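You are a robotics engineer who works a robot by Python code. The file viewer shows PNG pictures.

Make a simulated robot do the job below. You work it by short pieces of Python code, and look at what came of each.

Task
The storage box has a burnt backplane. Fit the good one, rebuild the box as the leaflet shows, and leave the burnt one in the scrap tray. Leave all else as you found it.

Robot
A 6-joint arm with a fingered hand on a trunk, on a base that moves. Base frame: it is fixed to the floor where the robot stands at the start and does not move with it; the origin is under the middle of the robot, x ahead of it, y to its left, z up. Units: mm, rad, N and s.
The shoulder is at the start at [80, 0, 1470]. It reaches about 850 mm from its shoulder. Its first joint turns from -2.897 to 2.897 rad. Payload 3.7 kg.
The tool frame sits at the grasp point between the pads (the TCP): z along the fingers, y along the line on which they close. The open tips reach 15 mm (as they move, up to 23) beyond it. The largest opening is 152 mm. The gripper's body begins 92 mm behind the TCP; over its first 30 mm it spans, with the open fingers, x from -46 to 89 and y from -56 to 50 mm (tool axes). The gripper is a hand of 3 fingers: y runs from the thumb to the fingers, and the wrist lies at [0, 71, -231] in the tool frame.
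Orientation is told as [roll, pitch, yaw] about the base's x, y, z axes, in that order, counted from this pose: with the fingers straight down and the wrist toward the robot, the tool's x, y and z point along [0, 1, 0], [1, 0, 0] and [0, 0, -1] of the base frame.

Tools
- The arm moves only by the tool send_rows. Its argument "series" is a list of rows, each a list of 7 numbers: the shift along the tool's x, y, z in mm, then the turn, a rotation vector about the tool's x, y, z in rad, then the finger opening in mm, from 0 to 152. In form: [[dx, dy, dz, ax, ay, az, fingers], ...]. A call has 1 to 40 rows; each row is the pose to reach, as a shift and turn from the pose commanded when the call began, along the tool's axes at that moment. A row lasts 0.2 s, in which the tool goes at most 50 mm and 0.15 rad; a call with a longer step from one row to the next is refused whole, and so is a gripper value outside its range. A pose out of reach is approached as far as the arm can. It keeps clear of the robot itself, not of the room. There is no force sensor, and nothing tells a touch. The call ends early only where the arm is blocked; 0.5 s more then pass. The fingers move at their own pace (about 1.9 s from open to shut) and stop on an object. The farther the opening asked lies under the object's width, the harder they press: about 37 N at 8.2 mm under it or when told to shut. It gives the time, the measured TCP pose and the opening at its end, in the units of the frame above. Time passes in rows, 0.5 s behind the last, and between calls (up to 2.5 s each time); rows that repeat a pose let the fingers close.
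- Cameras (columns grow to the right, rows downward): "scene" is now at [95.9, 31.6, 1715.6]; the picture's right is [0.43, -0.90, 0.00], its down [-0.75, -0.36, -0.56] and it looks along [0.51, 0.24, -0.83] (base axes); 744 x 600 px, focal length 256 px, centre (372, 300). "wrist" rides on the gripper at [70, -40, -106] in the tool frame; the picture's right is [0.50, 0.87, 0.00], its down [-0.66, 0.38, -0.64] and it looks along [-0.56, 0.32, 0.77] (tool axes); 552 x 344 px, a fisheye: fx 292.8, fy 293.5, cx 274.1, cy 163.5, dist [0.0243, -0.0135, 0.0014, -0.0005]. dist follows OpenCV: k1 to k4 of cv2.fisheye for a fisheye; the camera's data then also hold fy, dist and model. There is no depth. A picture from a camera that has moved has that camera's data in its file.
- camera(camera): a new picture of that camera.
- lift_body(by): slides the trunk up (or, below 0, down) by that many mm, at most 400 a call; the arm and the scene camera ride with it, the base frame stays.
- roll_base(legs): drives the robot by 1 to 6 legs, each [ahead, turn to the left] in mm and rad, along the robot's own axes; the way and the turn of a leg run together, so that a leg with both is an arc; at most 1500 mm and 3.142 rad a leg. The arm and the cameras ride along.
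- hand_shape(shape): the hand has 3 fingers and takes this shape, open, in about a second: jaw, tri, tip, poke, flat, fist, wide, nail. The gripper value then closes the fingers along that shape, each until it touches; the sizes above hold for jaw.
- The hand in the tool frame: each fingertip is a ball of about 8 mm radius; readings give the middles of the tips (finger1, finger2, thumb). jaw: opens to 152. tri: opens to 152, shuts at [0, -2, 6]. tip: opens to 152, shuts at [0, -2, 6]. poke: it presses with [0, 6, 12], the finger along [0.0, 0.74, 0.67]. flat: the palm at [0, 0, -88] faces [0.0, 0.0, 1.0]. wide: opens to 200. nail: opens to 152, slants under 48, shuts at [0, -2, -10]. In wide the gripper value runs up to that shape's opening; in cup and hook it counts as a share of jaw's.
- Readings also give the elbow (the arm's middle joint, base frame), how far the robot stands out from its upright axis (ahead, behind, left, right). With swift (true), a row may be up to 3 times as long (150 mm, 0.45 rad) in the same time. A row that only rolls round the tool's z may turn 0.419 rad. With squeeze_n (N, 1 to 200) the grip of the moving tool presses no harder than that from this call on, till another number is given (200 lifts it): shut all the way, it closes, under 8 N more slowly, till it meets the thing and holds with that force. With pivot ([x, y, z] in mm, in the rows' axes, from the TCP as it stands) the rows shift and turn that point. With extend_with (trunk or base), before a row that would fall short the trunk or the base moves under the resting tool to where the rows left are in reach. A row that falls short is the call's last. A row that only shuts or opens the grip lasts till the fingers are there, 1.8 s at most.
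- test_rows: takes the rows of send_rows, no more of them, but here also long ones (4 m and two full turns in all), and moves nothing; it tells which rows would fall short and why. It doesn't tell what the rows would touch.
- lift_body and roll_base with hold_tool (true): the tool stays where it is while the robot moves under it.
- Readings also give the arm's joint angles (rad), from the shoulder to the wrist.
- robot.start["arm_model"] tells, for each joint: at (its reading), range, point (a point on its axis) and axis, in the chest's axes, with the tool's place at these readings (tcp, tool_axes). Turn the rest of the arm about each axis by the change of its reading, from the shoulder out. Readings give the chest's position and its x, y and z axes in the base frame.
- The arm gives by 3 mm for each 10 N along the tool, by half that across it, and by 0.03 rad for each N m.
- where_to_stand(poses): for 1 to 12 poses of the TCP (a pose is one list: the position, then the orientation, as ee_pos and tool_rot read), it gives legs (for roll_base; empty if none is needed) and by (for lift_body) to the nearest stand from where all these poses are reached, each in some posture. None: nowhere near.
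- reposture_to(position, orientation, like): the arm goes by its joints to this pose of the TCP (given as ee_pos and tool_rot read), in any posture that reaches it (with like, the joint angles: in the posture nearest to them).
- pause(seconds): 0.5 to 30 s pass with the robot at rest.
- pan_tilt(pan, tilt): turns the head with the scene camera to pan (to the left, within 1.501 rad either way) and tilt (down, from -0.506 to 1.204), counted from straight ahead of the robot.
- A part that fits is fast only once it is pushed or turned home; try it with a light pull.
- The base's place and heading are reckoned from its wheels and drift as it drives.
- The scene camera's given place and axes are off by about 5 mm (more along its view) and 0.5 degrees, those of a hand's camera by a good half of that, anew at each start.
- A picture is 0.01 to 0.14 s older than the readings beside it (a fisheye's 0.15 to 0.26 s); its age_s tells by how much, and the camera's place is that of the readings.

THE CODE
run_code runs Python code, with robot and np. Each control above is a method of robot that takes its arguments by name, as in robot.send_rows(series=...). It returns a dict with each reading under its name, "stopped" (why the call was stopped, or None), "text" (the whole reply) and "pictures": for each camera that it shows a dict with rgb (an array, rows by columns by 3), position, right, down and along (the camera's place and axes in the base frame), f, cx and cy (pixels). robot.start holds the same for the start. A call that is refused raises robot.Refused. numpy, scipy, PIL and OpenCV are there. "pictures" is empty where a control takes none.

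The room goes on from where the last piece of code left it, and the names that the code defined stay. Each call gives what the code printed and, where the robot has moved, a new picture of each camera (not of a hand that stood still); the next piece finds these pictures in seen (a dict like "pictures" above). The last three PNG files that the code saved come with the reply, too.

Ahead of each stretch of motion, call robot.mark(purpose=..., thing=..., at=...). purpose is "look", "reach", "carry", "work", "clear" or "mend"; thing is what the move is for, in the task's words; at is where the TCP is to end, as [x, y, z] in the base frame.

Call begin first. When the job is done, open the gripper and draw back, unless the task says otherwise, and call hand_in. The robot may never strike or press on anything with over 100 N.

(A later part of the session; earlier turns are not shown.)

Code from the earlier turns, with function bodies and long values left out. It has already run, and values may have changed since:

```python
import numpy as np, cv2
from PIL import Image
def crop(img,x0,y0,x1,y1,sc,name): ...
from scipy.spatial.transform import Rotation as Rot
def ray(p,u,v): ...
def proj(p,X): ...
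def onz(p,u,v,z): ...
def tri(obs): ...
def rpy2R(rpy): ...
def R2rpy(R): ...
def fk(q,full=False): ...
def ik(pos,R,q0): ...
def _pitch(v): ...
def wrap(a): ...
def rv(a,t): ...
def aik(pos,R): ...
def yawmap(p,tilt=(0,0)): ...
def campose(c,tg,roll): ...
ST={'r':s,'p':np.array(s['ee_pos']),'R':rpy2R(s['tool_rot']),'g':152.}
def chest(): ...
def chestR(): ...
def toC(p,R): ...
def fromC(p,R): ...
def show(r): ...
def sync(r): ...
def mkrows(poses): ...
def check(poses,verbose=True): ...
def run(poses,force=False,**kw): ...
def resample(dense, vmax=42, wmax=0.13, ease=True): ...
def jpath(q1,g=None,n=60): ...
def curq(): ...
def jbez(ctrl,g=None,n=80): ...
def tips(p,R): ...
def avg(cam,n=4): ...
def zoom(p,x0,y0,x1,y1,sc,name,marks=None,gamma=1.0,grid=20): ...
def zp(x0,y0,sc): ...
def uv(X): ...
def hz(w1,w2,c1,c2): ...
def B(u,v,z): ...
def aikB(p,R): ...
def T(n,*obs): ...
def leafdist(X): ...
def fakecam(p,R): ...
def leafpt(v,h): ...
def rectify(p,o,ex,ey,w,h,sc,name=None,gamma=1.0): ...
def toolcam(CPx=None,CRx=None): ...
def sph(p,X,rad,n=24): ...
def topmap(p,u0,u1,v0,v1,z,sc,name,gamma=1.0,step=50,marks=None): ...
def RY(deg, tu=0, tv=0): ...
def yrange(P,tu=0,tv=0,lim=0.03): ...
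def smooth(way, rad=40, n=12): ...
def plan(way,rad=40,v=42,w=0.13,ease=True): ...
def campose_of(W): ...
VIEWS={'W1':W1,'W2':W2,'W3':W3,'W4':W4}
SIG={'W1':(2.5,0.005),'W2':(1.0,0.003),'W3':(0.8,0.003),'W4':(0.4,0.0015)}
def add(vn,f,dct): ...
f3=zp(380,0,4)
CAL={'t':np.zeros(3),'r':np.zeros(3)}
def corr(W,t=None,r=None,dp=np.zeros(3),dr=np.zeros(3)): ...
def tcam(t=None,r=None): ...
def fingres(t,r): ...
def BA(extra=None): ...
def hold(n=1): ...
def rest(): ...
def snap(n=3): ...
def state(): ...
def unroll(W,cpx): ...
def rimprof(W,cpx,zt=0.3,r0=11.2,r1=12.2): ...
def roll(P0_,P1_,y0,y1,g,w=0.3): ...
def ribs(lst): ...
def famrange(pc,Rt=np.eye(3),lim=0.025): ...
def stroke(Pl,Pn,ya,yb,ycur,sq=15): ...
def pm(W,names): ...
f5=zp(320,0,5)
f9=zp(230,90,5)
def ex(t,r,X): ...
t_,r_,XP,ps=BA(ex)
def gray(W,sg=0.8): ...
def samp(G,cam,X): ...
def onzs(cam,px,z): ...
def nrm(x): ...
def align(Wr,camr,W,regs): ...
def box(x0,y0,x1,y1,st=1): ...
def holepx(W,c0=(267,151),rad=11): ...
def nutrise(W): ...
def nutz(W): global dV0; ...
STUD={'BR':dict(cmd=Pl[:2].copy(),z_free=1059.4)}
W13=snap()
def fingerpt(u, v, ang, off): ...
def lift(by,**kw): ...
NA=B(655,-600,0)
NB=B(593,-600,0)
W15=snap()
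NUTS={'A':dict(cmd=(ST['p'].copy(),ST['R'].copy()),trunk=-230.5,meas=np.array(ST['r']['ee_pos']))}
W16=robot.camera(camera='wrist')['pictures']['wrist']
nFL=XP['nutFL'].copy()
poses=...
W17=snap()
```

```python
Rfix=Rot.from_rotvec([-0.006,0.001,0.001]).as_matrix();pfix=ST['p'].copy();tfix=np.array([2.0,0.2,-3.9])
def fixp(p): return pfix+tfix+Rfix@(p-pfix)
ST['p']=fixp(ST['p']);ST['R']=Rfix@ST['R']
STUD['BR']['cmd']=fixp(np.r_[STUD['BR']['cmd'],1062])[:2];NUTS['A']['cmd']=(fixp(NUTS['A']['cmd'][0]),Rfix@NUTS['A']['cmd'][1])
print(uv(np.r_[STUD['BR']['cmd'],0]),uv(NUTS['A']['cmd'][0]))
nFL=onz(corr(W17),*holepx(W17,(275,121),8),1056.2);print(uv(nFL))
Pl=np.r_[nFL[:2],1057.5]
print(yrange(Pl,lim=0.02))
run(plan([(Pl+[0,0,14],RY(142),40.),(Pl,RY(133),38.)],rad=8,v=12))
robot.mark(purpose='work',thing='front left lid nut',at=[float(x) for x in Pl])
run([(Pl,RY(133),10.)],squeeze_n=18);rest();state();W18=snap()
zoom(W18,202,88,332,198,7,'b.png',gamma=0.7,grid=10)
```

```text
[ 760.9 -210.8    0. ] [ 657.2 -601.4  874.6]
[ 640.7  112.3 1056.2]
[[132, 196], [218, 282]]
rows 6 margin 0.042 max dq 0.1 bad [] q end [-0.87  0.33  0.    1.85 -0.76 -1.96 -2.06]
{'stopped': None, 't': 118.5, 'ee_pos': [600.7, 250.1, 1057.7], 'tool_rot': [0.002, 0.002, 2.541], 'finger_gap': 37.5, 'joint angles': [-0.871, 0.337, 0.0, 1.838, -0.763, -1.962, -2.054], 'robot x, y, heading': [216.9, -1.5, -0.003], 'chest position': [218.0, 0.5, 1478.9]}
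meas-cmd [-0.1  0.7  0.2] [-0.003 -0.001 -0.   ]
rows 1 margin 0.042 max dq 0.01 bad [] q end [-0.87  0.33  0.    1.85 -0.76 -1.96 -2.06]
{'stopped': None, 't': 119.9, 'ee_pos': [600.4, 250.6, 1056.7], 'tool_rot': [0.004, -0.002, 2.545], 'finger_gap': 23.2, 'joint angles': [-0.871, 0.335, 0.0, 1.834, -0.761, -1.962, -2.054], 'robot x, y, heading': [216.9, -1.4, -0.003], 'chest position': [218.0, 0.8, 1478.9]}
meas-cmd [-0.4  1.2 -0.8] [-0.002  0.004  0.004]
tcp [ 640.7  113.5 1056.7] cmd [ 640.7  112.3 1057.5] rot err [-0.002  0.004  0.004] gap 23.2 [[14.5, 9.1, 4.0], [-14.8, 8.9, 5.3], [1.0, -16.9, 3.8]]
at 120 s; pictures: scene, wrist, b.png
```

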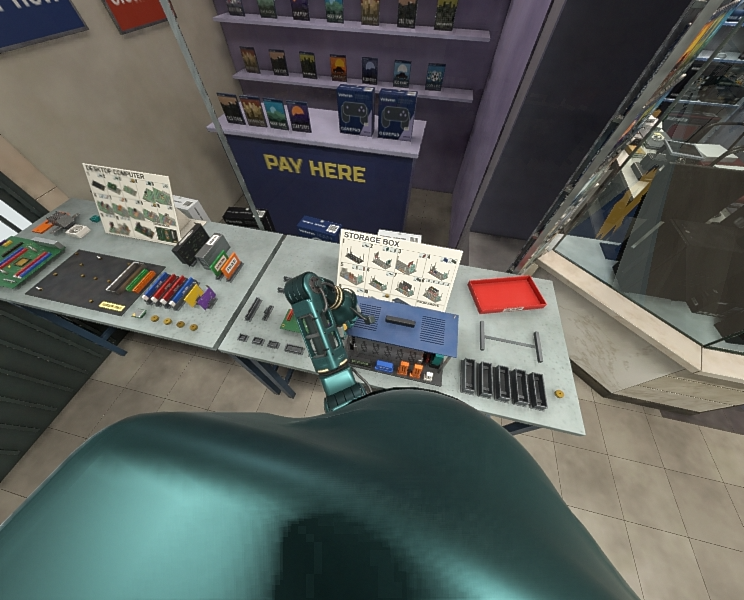

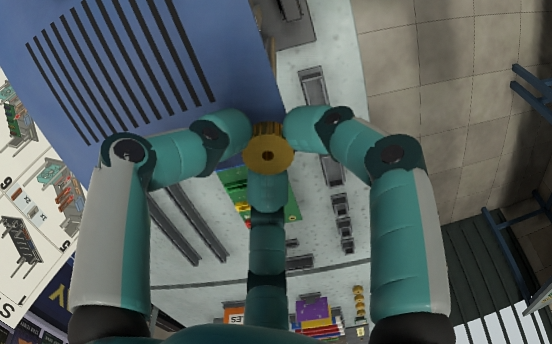

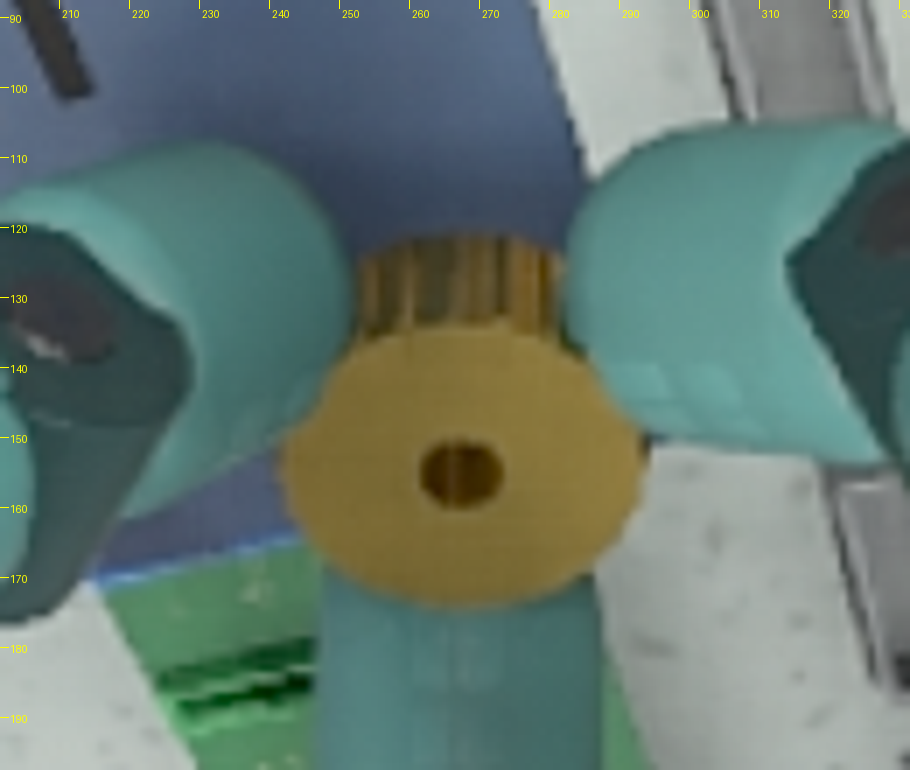

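```python
def nutz2(W,axy):
    c_=corr(W);d_=ray(c_,*holepx(W,(267,154)));t=((axy-c_['position'][:2])@d_[:2])/(d_[:2]@d_[:2]);return round(c_['position'][2]+t*d_[2],1)
axFL=(nFL+B(0,0.6,0))[:2];print(nutz2(W18,axFL))
Pl=np.r_[axFL,1057.5]
poses=roll(ST['p'],Pl+[0,0,0.6],133,195.5,10.,0.16);run(poses,squeeze_n=18)
NS2=1
for k in range(17):
    Pl=np.r_[axFL,1057.5+0.14*NS2]
    r=stroke(Pl,Pl+[0,0,0.6],132.5,195.5,195.5,sq=18);NS2+=1
    Wk=robot.camera(camera='wrist')['pictures']['wrist'];print('   ',NS2,nutz2(Wk,axFL),np.round(holepx(Wk,(267,154)),1))
zoom(Wk,202,88,332,198,7,'b.png',gamma=0.7,grid=10)
```

```text
1055.4
rows 8 margin 0.047 max dq 0.14 bad [] q end [-0.74  0.19  0.    2.07 -0.15 -1.57 -2.96]
{'stopped': None, 't': 122.4, 'ee_pos': [600.9, 251.3, 1057.5], 'tool_rot': [-0.002, -0.006, -2.653], 'finger_gap': 23.2, 'joint angles': [-0.737, 0.195, 0.0, 2.054, -0.154, -1.571, -2.951], 'robot x, y, heading': [216.9, -1.5, -0.003], 'chest position': [217.5, -0.9, 1479.5]}
meas-cmd [ 0.2  1.3 -0.6] [-0.001  0.006 -0.002]
126.8 [ 642.   113.3 1057.7] dz -0.5 yaw err 0.003 24.6
    2 1060.2 [270.4 153.4]
131.4 [ 640.7  114.4 1058.7] dz 0.3 yaw err -0.002 22.8
    3 1058.5 [270.2 153.4]
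136.0 [ 641.1  113.9 1058.8] dz 0.3 yaw err 0.002 25.7
    4 1056.3 [270.3 153.8]
140.1 [ 640.7  114.  1059.6] dz 0.9 yaw err 0.001 20.1
    5 1058.5 [269.9 153.3]
144.8 [ 641.   113.3 1058.3] dz -0.5 yaw err 0.001 24.8
    6 1057.7 [269.8 154.1]
149.2 [ 641.   113.3 1058.4] dz -0.5 yaw err 0.001 23.9
    7 1057.7 [270.8 154.1]
153.6 [ 641.2  113.3 1058.4] dz -0.7 yaw err 0.004 23.9
    8 1057.6 [270.6 153.9]
158.2 [ 641.2  114.4 1059.8] dz 0.6 yaw err 0.002 19.9
    9 1060.5 [271.1 153.9]
162.8 [ 639.9  115.7 1058.8] dz -0.6 yaw err 0.003 25.0
    10 1059.1 [270.3 153.4]
167.3 [ 639.7  115.3 1059. ] dz -0.5 yaw err -0.002 25.0
    11 1056.7 [269.4 154.2]
172.0 [ 641.1  114.4 1060. ] dz 0.4 yaw err 0.004 19.2
    12 1059.7 [270.9 154.1]
176.6 [ 640.9  114.4 1059.8] dz 0.0 yaw err 0.002 23.3
    13 1058.7 [270.9 153.8]
181.3 [ 641.   114.6 1059.7] dz -0.2 yaw err 0.003 23.7
    14 1059.8 [270.5 154.5]
186.1 [ 640.8  114.6 1060.2] dz 0.1 yaw err 0.002 26.7
    15 1060.1 [270.4 153.8]
190.5 [ 640.9  114.6 1060.1] dz -0.1 yaw err 0.003 23.6
    16 1060.5 [270.4 153.8]
195.1 [ 641.1  112.9 1060.1] dz -0.2 yaw err 0.001 24.7
    17 1060.3 [271.  153.4]
199.6 [ 640.7  112.4 1059.4] dz -1.1 yaw err 0.001 25.5
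    18 1058.9 [270.  153.2]
at 200 s; pictures: scene, wrist, b.png
```

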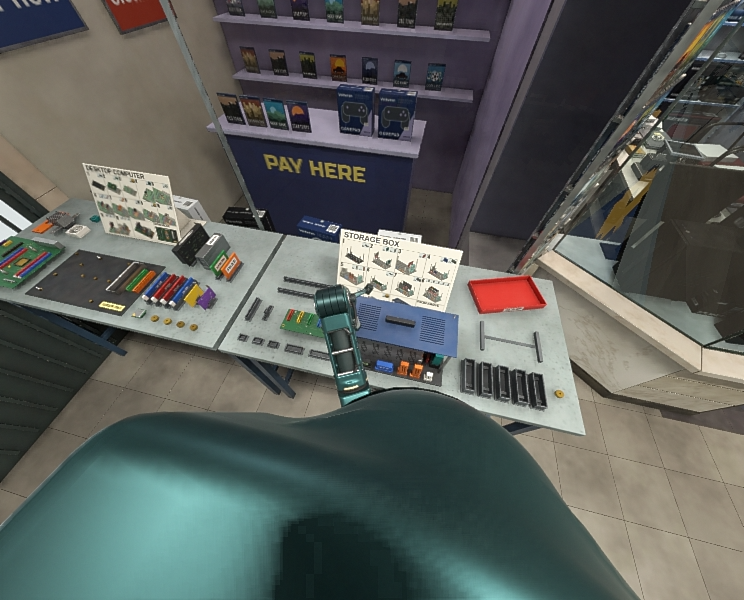

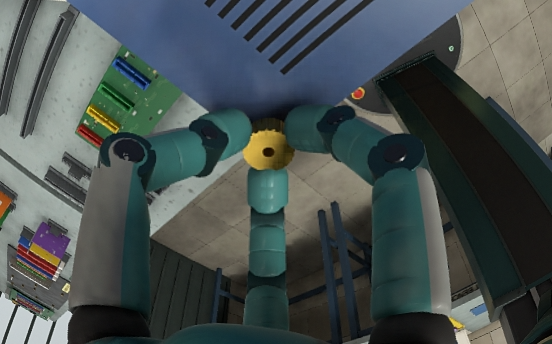

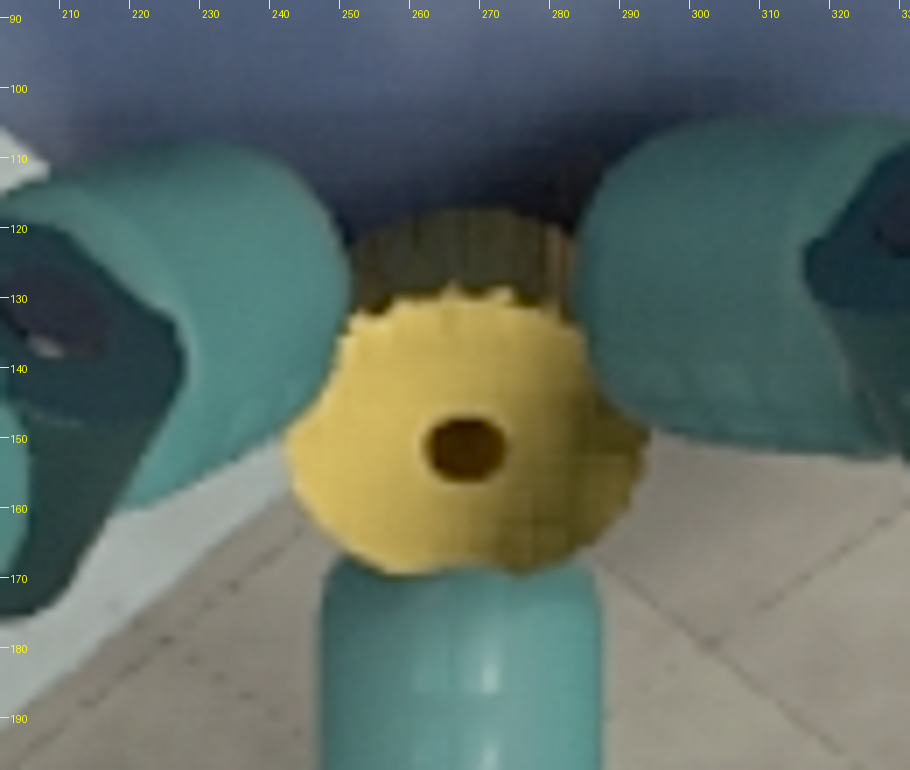

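```python
rest();state();W19=snap(6)
vl=[n for n in XP if n[:3]=='vLL']
zoom(W19,170,0,350,190,6,'a.png',gamma=0.8,marks=pm(W19,vl+['nutFL']))
zoom(W18,70,50,310,190,6,'b.png',gamma=0.8,marks=pm(W18,vl+['nutFL']))
```

```text
tcp [ 640.6  112.4 1059.4] cmd [ 640.7  112.9 1060.5] rot err [0.002 0.001 0.   ] gap 25.4 [[16.3, 9.0, 5.5], [-15.0, 9.3, 5.2], [0.3, -16.8, 3.5]]
at 200 s; pictures: scene, wrist, a.png, b.png
```

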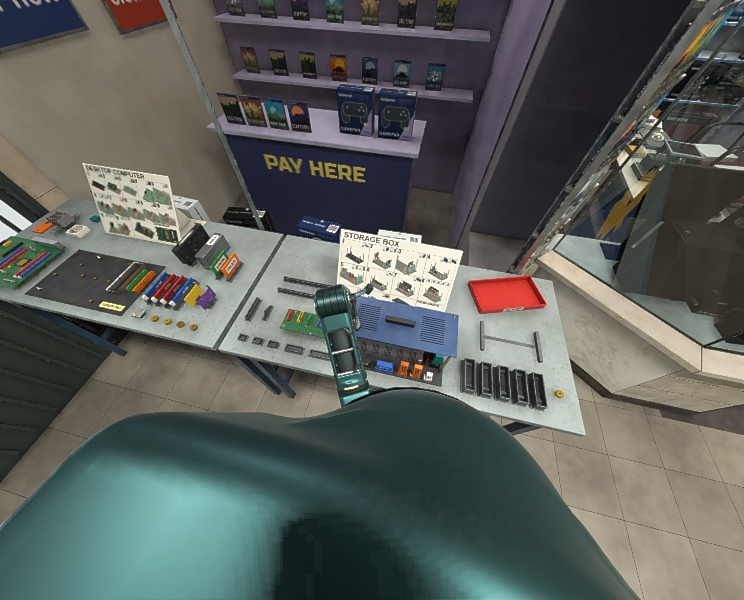

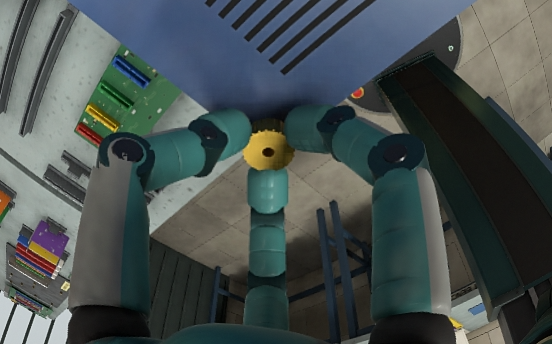

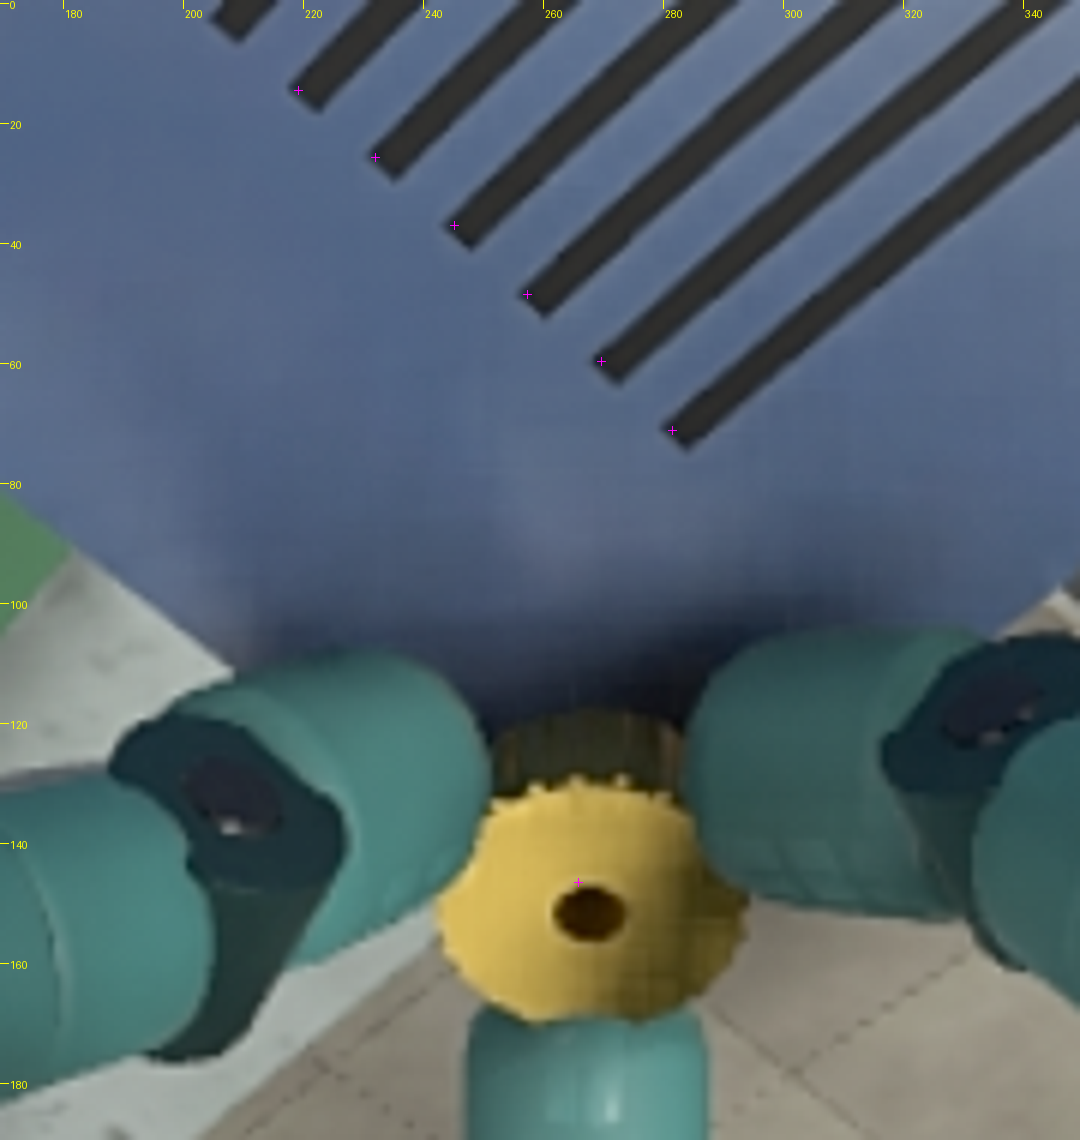

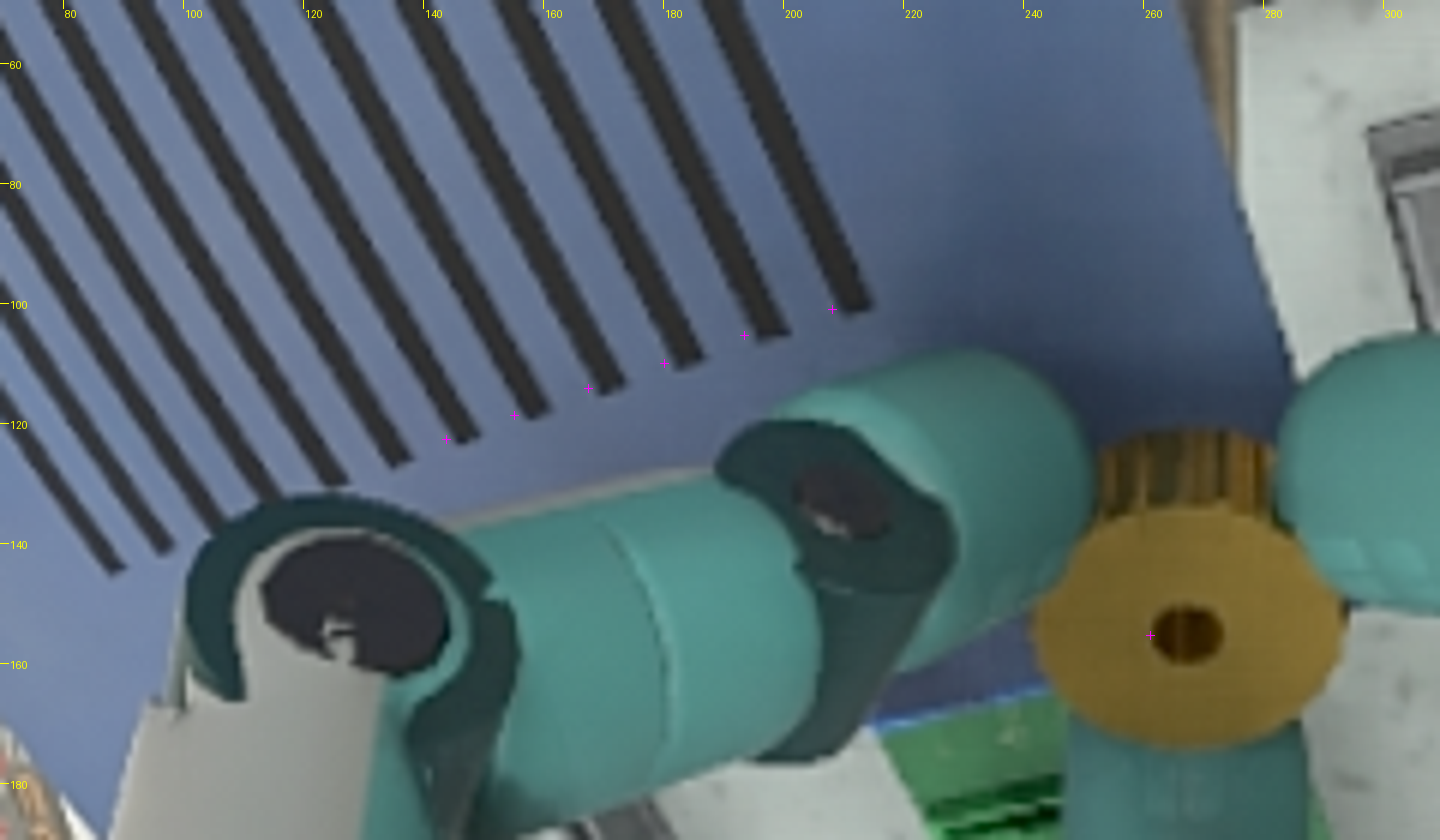

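```python
VIEWS.update(W17=W17,W18=W18,W19=W19);SIG.update(W17=(0.7,0.002),W18=(0.7,0.002),W19=(0.7,0.002))
for k in ('W4','W5','W9'): SIG[k]=(0.7,0.002)
add('W17',zp(120,0,4),{**{f'vLL{11-i}':x for i,x in enumerate([(524,250),(469,243),(416,236),(362,229),(309,223),(257,217),(206,212),(156,208),(107,204),(59,201)])},'nutFL':(623,489)})
add('W18',zp(70,50,6),{**{f'vLL{11-i}':x for i,x in enumerate([(858,311),(774,338),(690,365),(613,390),(539,415),(468,440),(401,463)])},'vLL0':(118,572),'vLL1':(168,551),'nutFL':(1187,635)})
add('W19',zp(170,0,6),{**{f'vLL{11-i}':x for i,x in enumerate([(674,440),(604,374),(531,307),(457,239),(381,170),(304,101),(226,31)])},'nutFL19':(590,914)})
def ex(t,r,X): return list((X['nutBR9'][:2]-X['nutBR'][:2])/0.1)+list((X['nutFL19'][:2]-X['nutFL'][:2])/0.1)
t_,r_,XP,ps=BA(ex)
for n in ('nutBR','nutBR9','nutFL','nutFL19','vRR0','vRR11','vLL11','vLL0'): print(n,uv(XP[n]))
```

```text
t [ 3.929 -3.206 -1.866] +- [0.386 1.017 1.091] r [-0.001 -0.002 -0.001] zlid 1041.7 +- 1.3 rms 0.56 fing [ 0.2 -6.2  0.1  1.3 -0.4  0.5]
W1 [-1.4 -0.4  0.5] [-0.001  0.004 -0.001]
W2 [-2.4  0.1  1.1] [0.    0.002 0.002]
W3 [-0.2 -0.2 -0.3] [-0.002 -0.001 -0.001]
W4 [ 1.6 -0.7 -0.5] [-0.001 -0.001 -0.   ]
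W5 [-0.7  0.  -0. ] [-0.001 -0.001  0.001]
W9 [-0.1  0.8  0. ] [0.    0.    0.001]
W17 [-0.2 -0.1  0.1] [-0.     0.001 -0.001]
W18 [ 1.2  0.1 -0.2] [ 0. -0.  0.]
W19 [-0.1  0.   0.2] [-0. -0.  0.]
nutBR [ 758.6 -211.6 1056.3]
nutBR9 [ 758.6 -211.6 1057.1]
nutFL [ 640.6  112.4 1056.3]
nutFL19 [ 640.6  112.4 1058.7]
vRR0 [ 740.3 -184.3 1041.7]
vRR11 [ 657.6 -184.2 1041.7]
vLL11 [ 658.8   85.3 1041.7]
vLL0 [ 740.5   84.9 1041.7]
at 200 s; pictures: none, as the robot has not moved
```

```python
CAL['t'],CAL['r']=t_,r_
def holepx(W,c0=(267,151),rad=9):
    g=W['rgb'].astype(float)[...,:2].mean(2);x0,y0=c0
    for it in range(2):
        sub=g[y0-rad:y0+rad+1,x0-rad:x0+rad+1];lo=np.percentile(sub,5);hi=np.percentile(sub,45)
        w=np.clip(((lo+hi)/2-sub)/((hi-lo)*0.3)+0.5,0,1);yy,xx=np.mgrid[y0-rad:y0+rad+1,x0-rad:x0+rad+1];w*=((yy-y0)**2+(xx-x0)**2<=rad**2)
        cx,cy=(w*xx).sum()/w.sum(),(w*yy).sum()/w.sum();x0,y0=int(round(cx)),int(round(cy))
    return cx,cy
print(holepx(W19))
axFL=XP['nutFL'][:2]+B(0,0.5,0)[:2]
for k in range(7):
    Pl=np.r_[axFL,1056.8+0.14*NS2];pull=0.6 if NS2<21 else 4.5
    r=stroke(Pl,Pl+[0,0,pull],132.5,195.5,195.5,sq=18);NS2+=1
    Wk=robot.camera(camera='wrist')['pictures']['wrist'];h=holepx(Wk,(267,153));zz=r['ee_pos'][2]+(h[1]-155.6)/1.5;print('   ',NS2,np.round(h,1),round(zz,1))
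    if pull>1 and zz>1061.8: break
zoom(Wk,202,88,332,198,7,'b.png',gamma=0.7,grid=10)
```

```text
(np.float64(268.1408040653204), np.float64(151.94272556440728))
204.1 [ 640.8  114.  1061.4] dz 1.5 yaw err 0.001 24.3
    19 [267.8 154. ] 1060.3
208.5 [ 641.1  114.4 1060.9] dz 0.8 yaw err 0.0 21.9
    20 [268.9 154. ] 1059.8
213.1 [ 641.4  114.4 1061. ] dz 0.8 yaw err -0.002 21.0
    21 [268.3 154.4] 1060.2
217.9 [ 640.1  112.8 1061.8] dz -2.4 yaw err 0.007 18.8
    22 [268.5 152.4] 1059.7
221.7 [ 640.   112.7 1062. ] dz -2.4 yaw err 0.005 24.0
    23 [268.3 152. ] 1059.6
225.4 [ 641.7  114.  1059.8] dz -4.7 yaw err 0.005 22.9
    24 [268.4 153.1] 1058.1
229.9 [ 640.5  113.3 1063.2] dz -1.5 yaw err 0.001 23.9
    25 [267.6 154.5] 1062.5
at 230 s; pictures: scene, wrist, b.png
```

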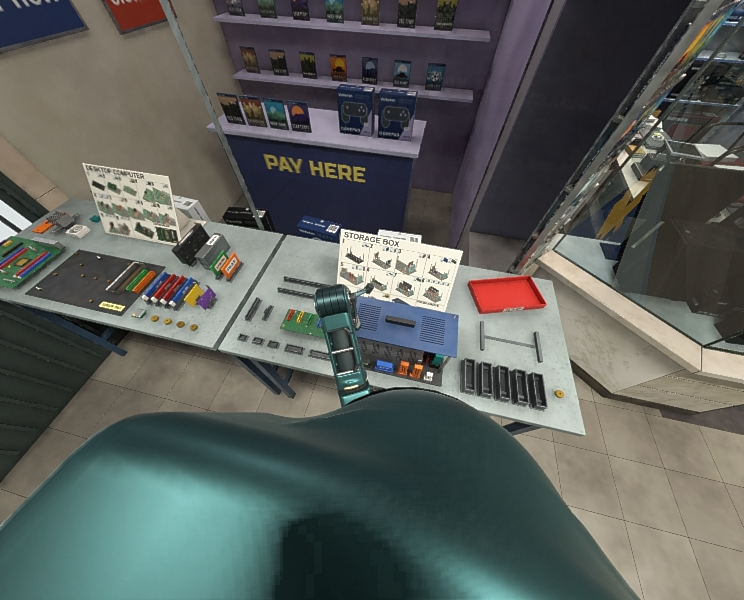

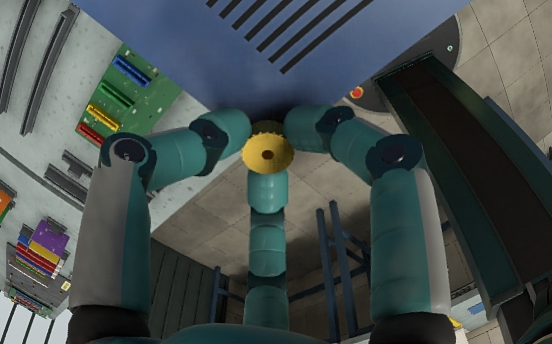

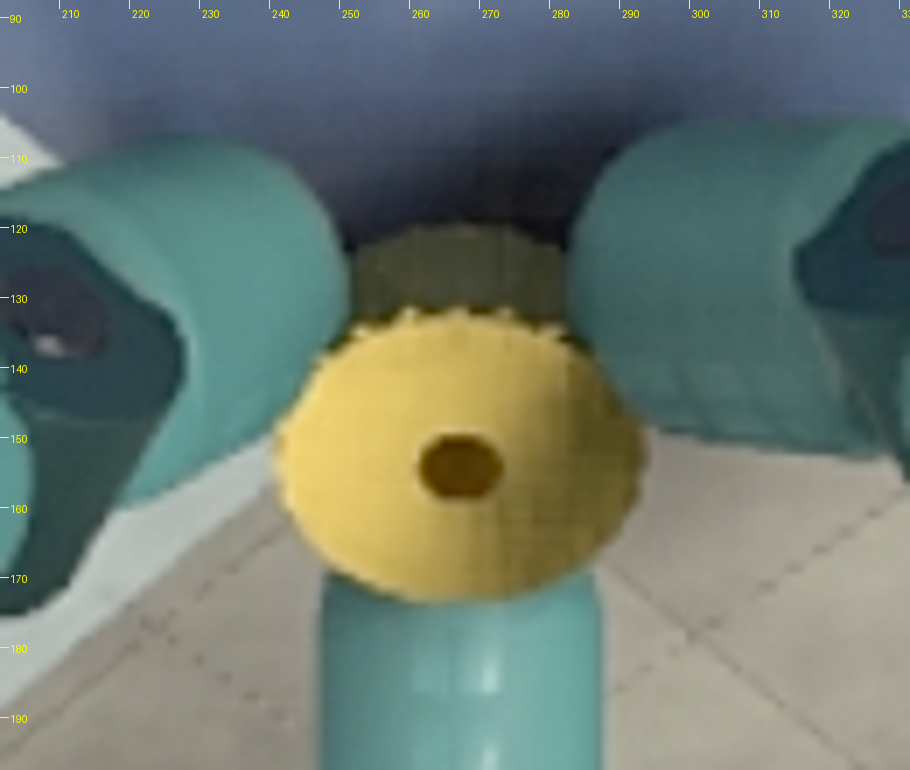

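```python
STUD['FL']=dict(cmd=axFL.copy(),z_free=1059.7)
robot.mark(purpose='carry',thing='front left lid nut',at=[float(x) for x in NB+[0,0,875]])
run(plan([(ST['p']+[0,0,10],RY(193),10.),(ST['p']+[0,0,30],RY(180),10.)],rad=3,v=10),squeeze_n=12);rest();state();W20=snap()
zoom(W20,202,50,332,198,6,'b.png',gamma=0.7,grid=10)
```

```text
rows 5 margin 0.058 max dq 0.08 bad [] q end [-0.79  0.27  0.    2.1  -0.36 -1.75 -2.75]
{'stopped': None, 't': 231.4, 'ee_pos': [600.6, 250.5, 1094.3], 'tool_rot': [0.001, 0.004, -2.925], 'finger_gap': 23.9, 'joint angles': [-0.794, 0.274, 0.0, 2.101, -0.365, -1.749, -2.752], 'robot x, y, heading': [216.9, -1.4, -0.003], 'chest position': [217.3, -1.3, 1479.9]}
meas-cmd [ 0.1  0.6 -0.4] [-0.    -0.004 -0.003]
tcp [ 641.1  113.3 1094.1] cmd [ 640.6  112.9 1094.7] rot err [-0.002 -0.003 -0.001] gap 23.9 [[16.7, 8.9, 4.9], [-15.7, 9.3, 4.4], [-0.4, -18.4, 5.3]]
at 232 s; pictures: scene, wrist, b.png
```

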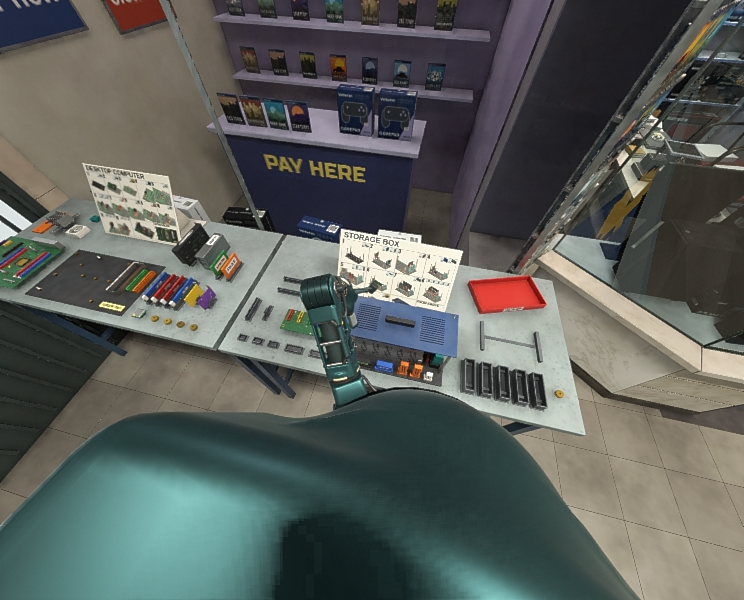

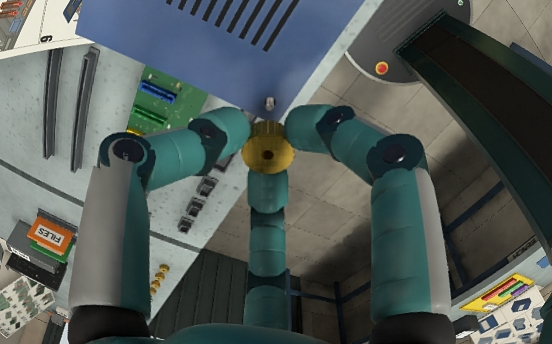

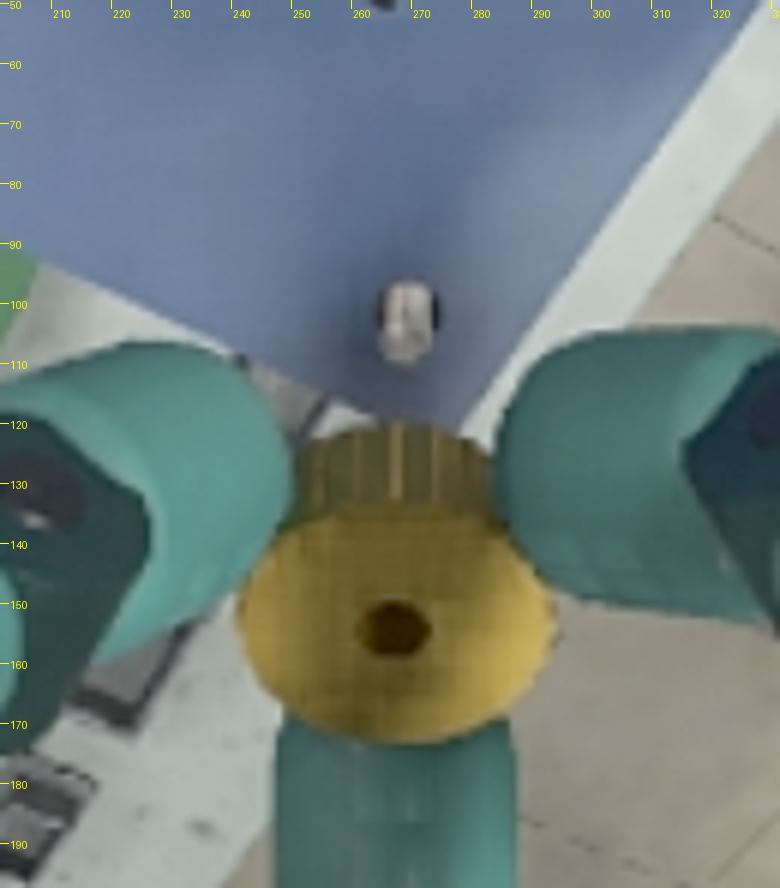

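```python
poses=plan([(B(650,-60,1100),RY(150),10.),(B(635,-330,1095),RY(120),10.),(NB+[0,0,1040],RY(96),10.)],rad=150,v=48)
run(poses)
off=np.array(ST['r']['ee_pos'])[2]-ST['p'][2]
lift(-(1040+off-874.2));rest();state();W21=snap()
zoom(W21,150,40,420,260,4,'b.png',gamma=0.7)
```

```text
rows 18 margin 0.188 max dq 0.23 bad [] q end [ 0.78  0.88  0.    0.74 -0.35 -1.01 -2.59]
{'stopped': None, 't': 236.1, 'ee_pos': [709.2, -456.5, 1039.6], 'tool_rot': [-0.001, -0.003, 1.894], 'finger_gap': 24.3, 'joint angles': [0.78, 0.89, 0.0, 0.73, -0.347, -1.007, -2.583], 'robot x, y, heading': [216.9, -1.4, -0.003], 'chest position': [217.3, -1.4, 1479.9]}
meas-cmd [-0.4 -0.4 -0.4] [ 0.003  0.    -0.002]
lift None -164.8 [-674.0, 166.0]
tcp [ 591.9 -598.6  874.5] cmd [ 593.  -600.   874.6] rot err [0.001 0.001 0.   ] gap 23.9 [[14.9, 8.7, 5.4], [-16.3, 9.3, 4.8], [-0.4, -18.4, 5.3]]
at 239 s; pictures: scene, wrist, b.png
```

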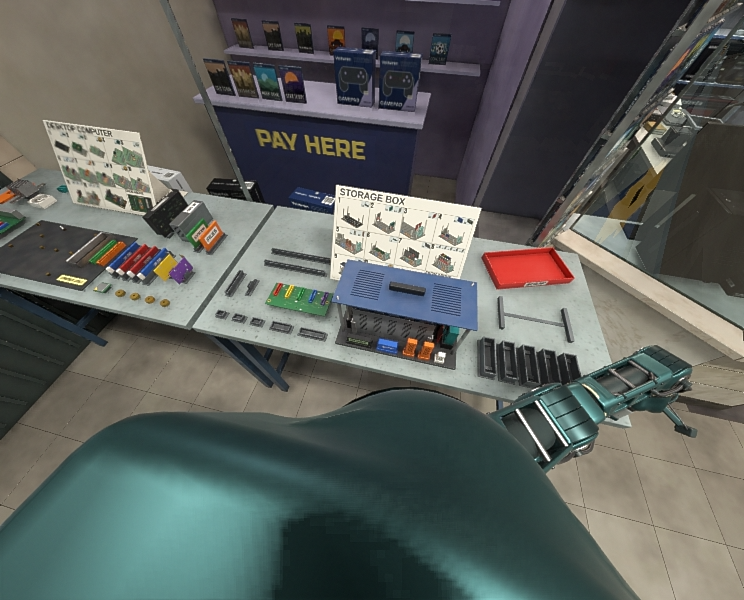

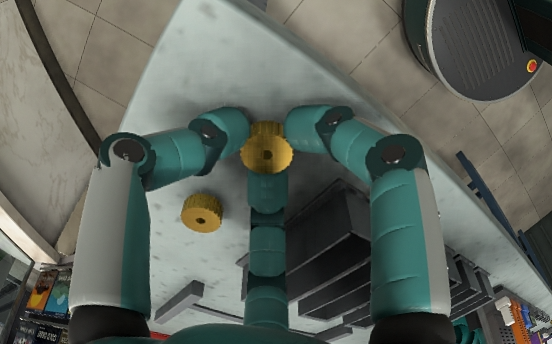

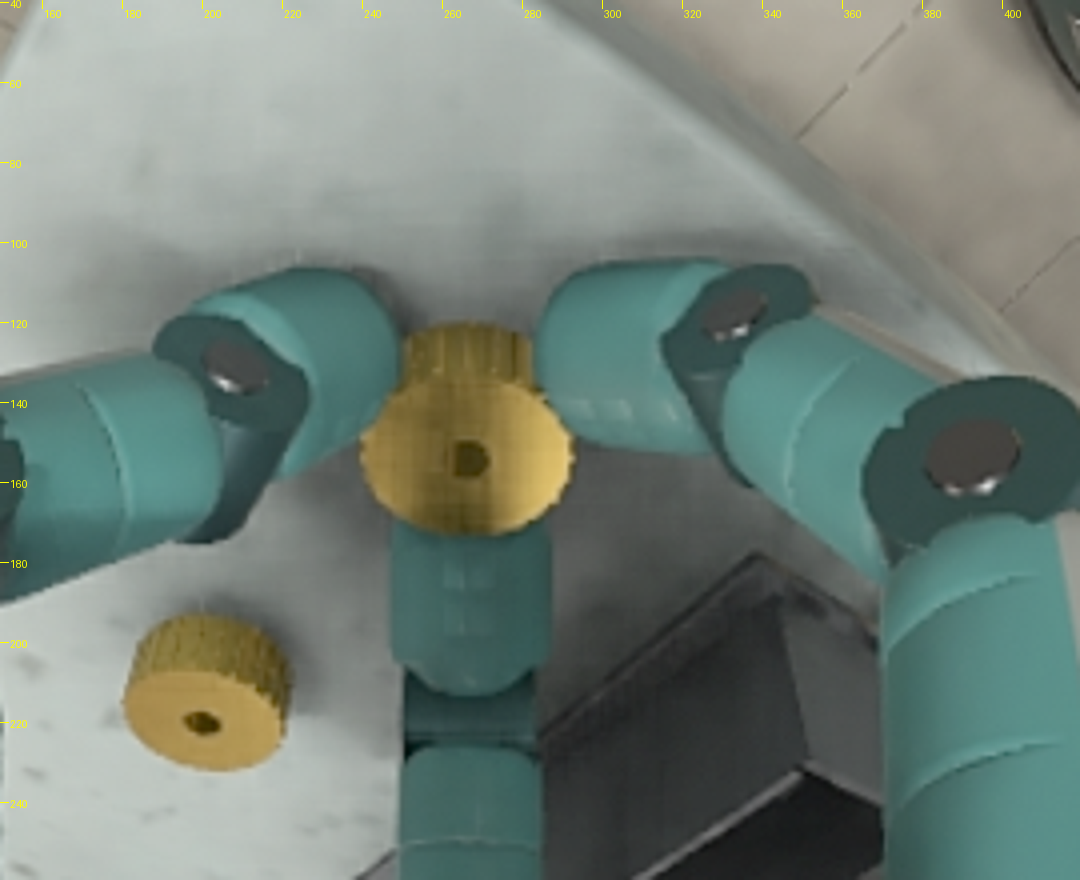

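```python
NUTS['B']=dict(cmd=(ST['p'].copy(),ST['R'].copy()),meas=np.array(ST['r']['ee_pos']),chest=ST['r']['chest position'][2])
robot.mark(purpose='clear',thing='front left lid nut',at=[float(x) for x in NB+[0,0,1040]])
run([(ST['p'],ST['R'],40.)]*2)
lift(165)
CV={v:corr(VIEWS[v],dp=ps[v][0],dr=ps[v][1]) for v in VIEWS}
T('top right rear',(CV['W5'],*f5(985,615)),(CV['W9'],*f9(530,950)))
T('top right front',(CV['W5'],*f5(1052,512)),(CV['W9'],*f9(608,943)))
T('top left rear',(CV['W3'],*f3(347,133)),(CV['W9'],*f9(438,1147)))
T('top left front',(CV['W3'],*f3(420,103)),(CV['W9'],*f9(507,1150)))
print([uv(onz(CV['W5'],*f5(*x),1041.7)) for x in ((898,520),(967,422))],[uv(onz(CV['W9'],*f9(*x),1041.7)) for x in ((505,846),(594,846))])
# lid outline
C13=corr(W13)
print([uv(onz(C13,u,v,1041.7)) for u,v in ((248.5,87),(468,91))])
zoom(W13,230,60,480,344,4,'a.png',gamma=.8)
```

```text
rows 2 margin 0.417 max dq 0.0 bad [] q end [ 0.78  0.88  0.    0.74 -0.35 -1.01 -2.58]
{'stopped': None, 't': 241.1, 'ee_pos': [707.7, -455.4, 873.9], 'tool_rot': [-0.001, -0.001, 1.894], 'finger_gap': 37.4, 'joint angles': [0.778, 0.887, 0.0, 0.735, -0.347, -1.009, -2.585], 'robot x, y, heading': [216.9, -1.4, -0.003], 'chest position': [217.3, -2.5, 1315.0]}
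meas-cmd [-1.9  0.7 -0.7] [ 0.001 -0.001 -0.002]
lift None 162.9 [-839.0, 1.0]
top right rear [ 709.6   61.4 1062.6] [ 705.9  -94.9 1062.6] [0.2, 0.1]
top right front [ 696.6   60.4 1061.4] [ 693.   -93.  1061.4] [0.9, 0.6]
top left rear [ 690.4  149.  1061.3] [ 706.3   -5.3 1061.3] [0.7, 0.4]
top left front [ 677.9  145.7 1062.5] [ 693.3   -5.8 1062.5] [1.2, 0.7]
[array([ 705.9,  -91.2, 1041.7]), array([ 692. ,  -89. , 1041.7])] [array([ 706.7,  -92.1, 1041.7]), array([ 691.5,  -91.2, 1041.7])]
[array([ 769.6, -225. , 1041.7]), array([ 627.9, -224.3, 1041.7])]
at 244 s; pictures: scene, wrist, a.png
```

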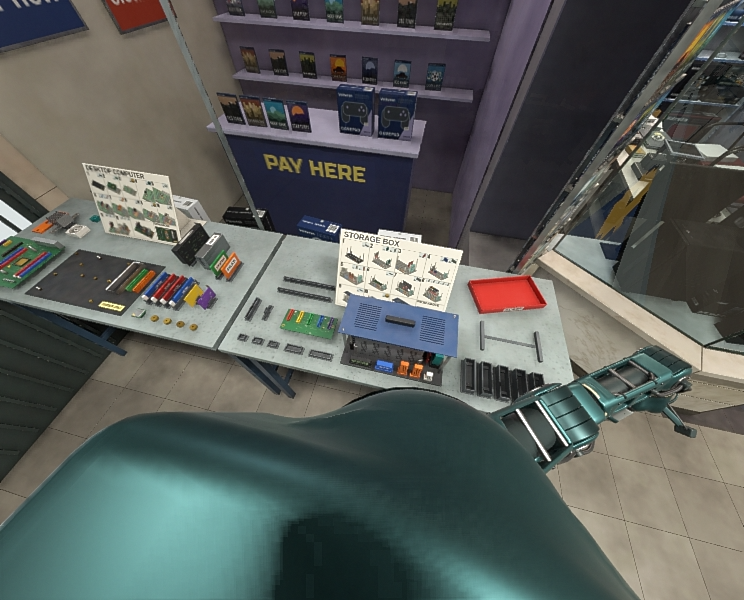

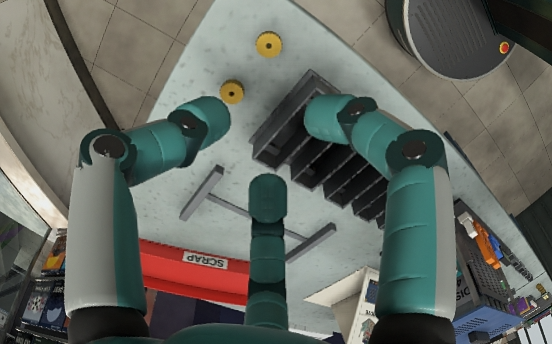

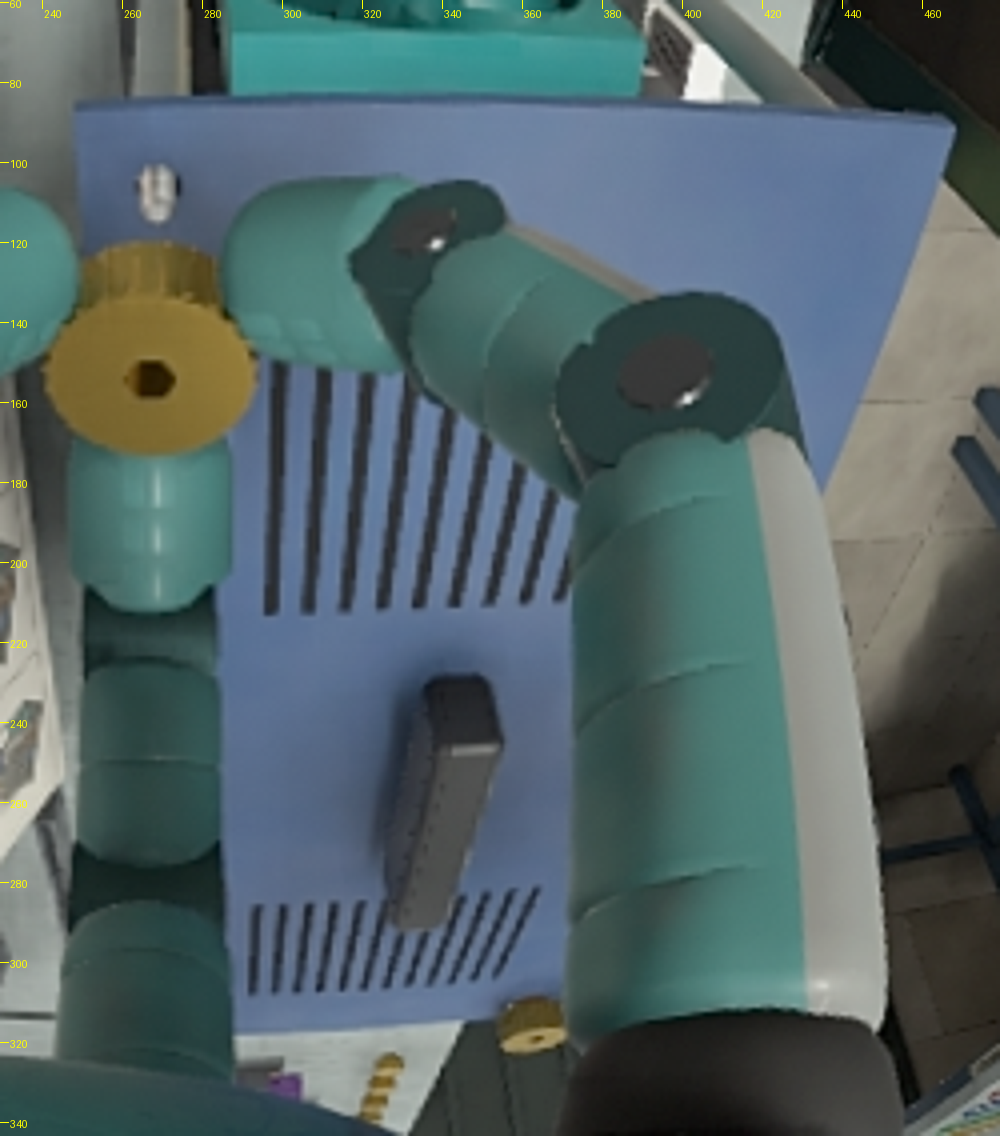

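```python
HND=B(699.5+4.7,-49.6,1058.5);YB=-0.26
robot.mark(purpose='reach',thing='lid',at=[float(x) for x in HND])
poses=plan([(B(640,-400,1092),RY(108),46.),(HND+[0,0,36],RY(122),46.),(HND,RY(120+YB),44.)],rad=[100,22],v=45)
print([uv(p[0]) for p in poses[-7:]])
n=len(poses)
a_=resample(smooth([(B(640,-400,1092),RY(108),46.),(HND+[0,0,34],RY(121),46.)],100),48);run(a_)
run(plan([(HND,RY(120+YB),44.)],v=12));rest();state();W22=snap()
```

```text
[array([ 670.7, -232.6, 1093.2]), array([ 678.2, -191.4, 1093.5]), array([ 685.8, -150.2, 1093.8]), array([ 693.3, -109. , 1094.1]), array([ 700.9,  -67.8, 1094.2]), array([ 704.2,  -49.6, 1073.2]), array([ 704.2,  -49.6, 1058.5])]
rows 14 margin 0.087 max dq 0.23 bad [] q end [-0.42  0.4   0.    1.89 -0.7  -1.92 -2.29]
{'stopped': None, 't': 246.8, 'ee_pos': [697.1, 107.7, 1090.9], 'tool_rot': [0.004, -0.001, 2.332], 'finger_gap': 43.6, 'joint angles': [-0.426, 0.401, 0.0, 1.883, -0.7, -1.923, -2.283], 'robot x, y, heading': [216.9, -1.4, -0.003], 'chest position': [217.6, -0.1, 1477.9]}
meas-cmd [-1.   2.4 -1.6] [-0.002  0.004  0.   ]
rows 5 margin 0.095 max dq 0.03 bad [] q end [-0.42  0.35  0.    1.82 -0.69 -1.84 -2.19]
{'stopped': None, 't': 248.1, 'ee_pos': [698.4, 106.2, 1059.4], 'tool_rot': [-0.001, -0.004, 2.312], 'finger_gap': 42.6, 'joint angles': [-0.426, 0.356, 0.0, 1.815, -0.682, -1.843, -2.19], 'robot x, y, heading': [216.9, -1.4, -0.003], 'chest position': [217.6, -0.2, 1477.9]}
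meas-cmd [0.3 0.9 0.9] [0.004 0.002 0.002]
tcp [ 704.6  -48.7 1059.4] cmd [ 704.2  -49.6 1058.5] rot err [0.004 0.002 0.002] gap 42.6 [[26.8, 15.1, 6.8], [-26.1, 15.0, 6.9], [-0.5, -29.5, 5.8]]
at 249 s; pictures: scene, wrist
```

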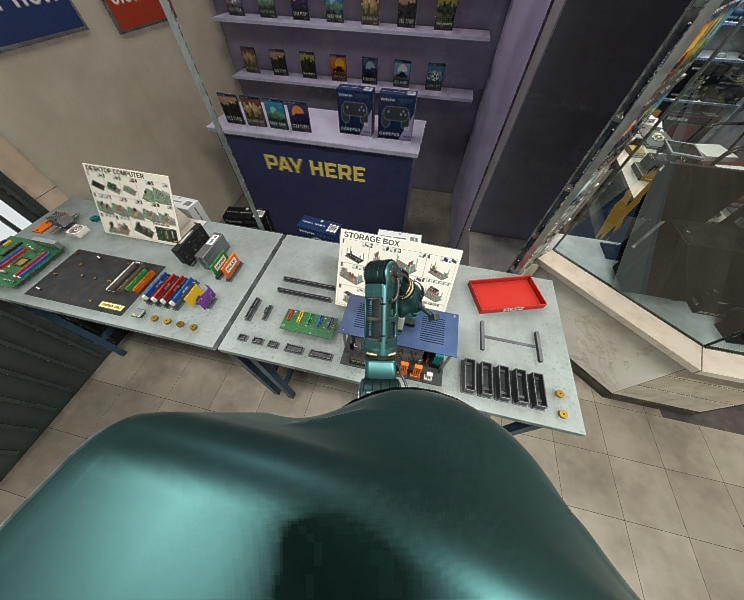

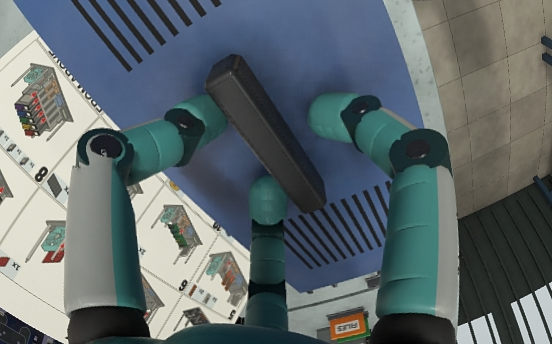

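```python
run([(ST['p'],ST['R'],0.)]*2,squeeze_n=28);rest();state();LID0=snap()
robot.mark(purpose='carry',thing='lid',at=[float(x) for x in B(820.6,-435,892)])
run(plan([(ST['p']+[0,0,14],ST['R'],0.)],v=4));rest();state();LID1=snap()
```

```text
rows 2 margin 0.166 max dq 0.0 bad [] q end [-0.42  0.35  0.    1.82 -0.69 -1.84 -2.19]
{'stopped': None, 't': 250.1, 'ee_pos': [699.4, 107.0, 1057.9], 'tool_rot': [-0.001, -0.002, 2.312], 'finger_gap': 16.7, 'joint angles': [-0.426, 0.358, 0.0, 1.813, -0.682, -1.84, -2.19], 'robot x, y, heading': [216.9, -1.4, -0.003], 'chest position': [217.6, -0.6, 1477.6]}
meas-cmd [ 1.3  1.7 -0.6] [0.002 0.001 0.002]
tcp [ 707.2  -49.  1059.5] cmd [ 704.2  -49.6 1058.5] rot err [0.002 0.005 0.   ] gap 16.8 [[18.4, 11.1, 6.9], [-9.3, 4.8, 2.9], [0.3, -9.3, 3.6]]
rows 6 margin 0.126 max dq 0.02 bad [] q end [-0.42  0.37  0.    1.85 -0.7  -1.88 -2.23]
{'stopped': None, 't': 252.3, 'ee_pos': [699.0, 106.2, 1070.8], 'tool_rot': [-0.003, -0.004, 2.31], 'finger_gap': 16.6, 'joint angles': [-0.424, 0.374, 0.0, 1.841, -0.691, -1.876, -2.218], 'robot x, y, heading': [216.8, -1.4, -0.003], 'chest position': [216.7, -0.3, 1477.9]}
meas-cmd [ 0.9  0.9 -1.7] [0.005 0.    0.   ]
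tcp [ 705.5  -49.  1070.8] cmd [ 704.2  -49.6 1072.5] rot err [0.005 0.    0.   ] gap 16.6 [[19.7, 10.6, 8.1], [-7.4, 4.7, 1.5], [-0.1, -5.0, 1.4]]
at 253 s; pictures: scene, wrist
```

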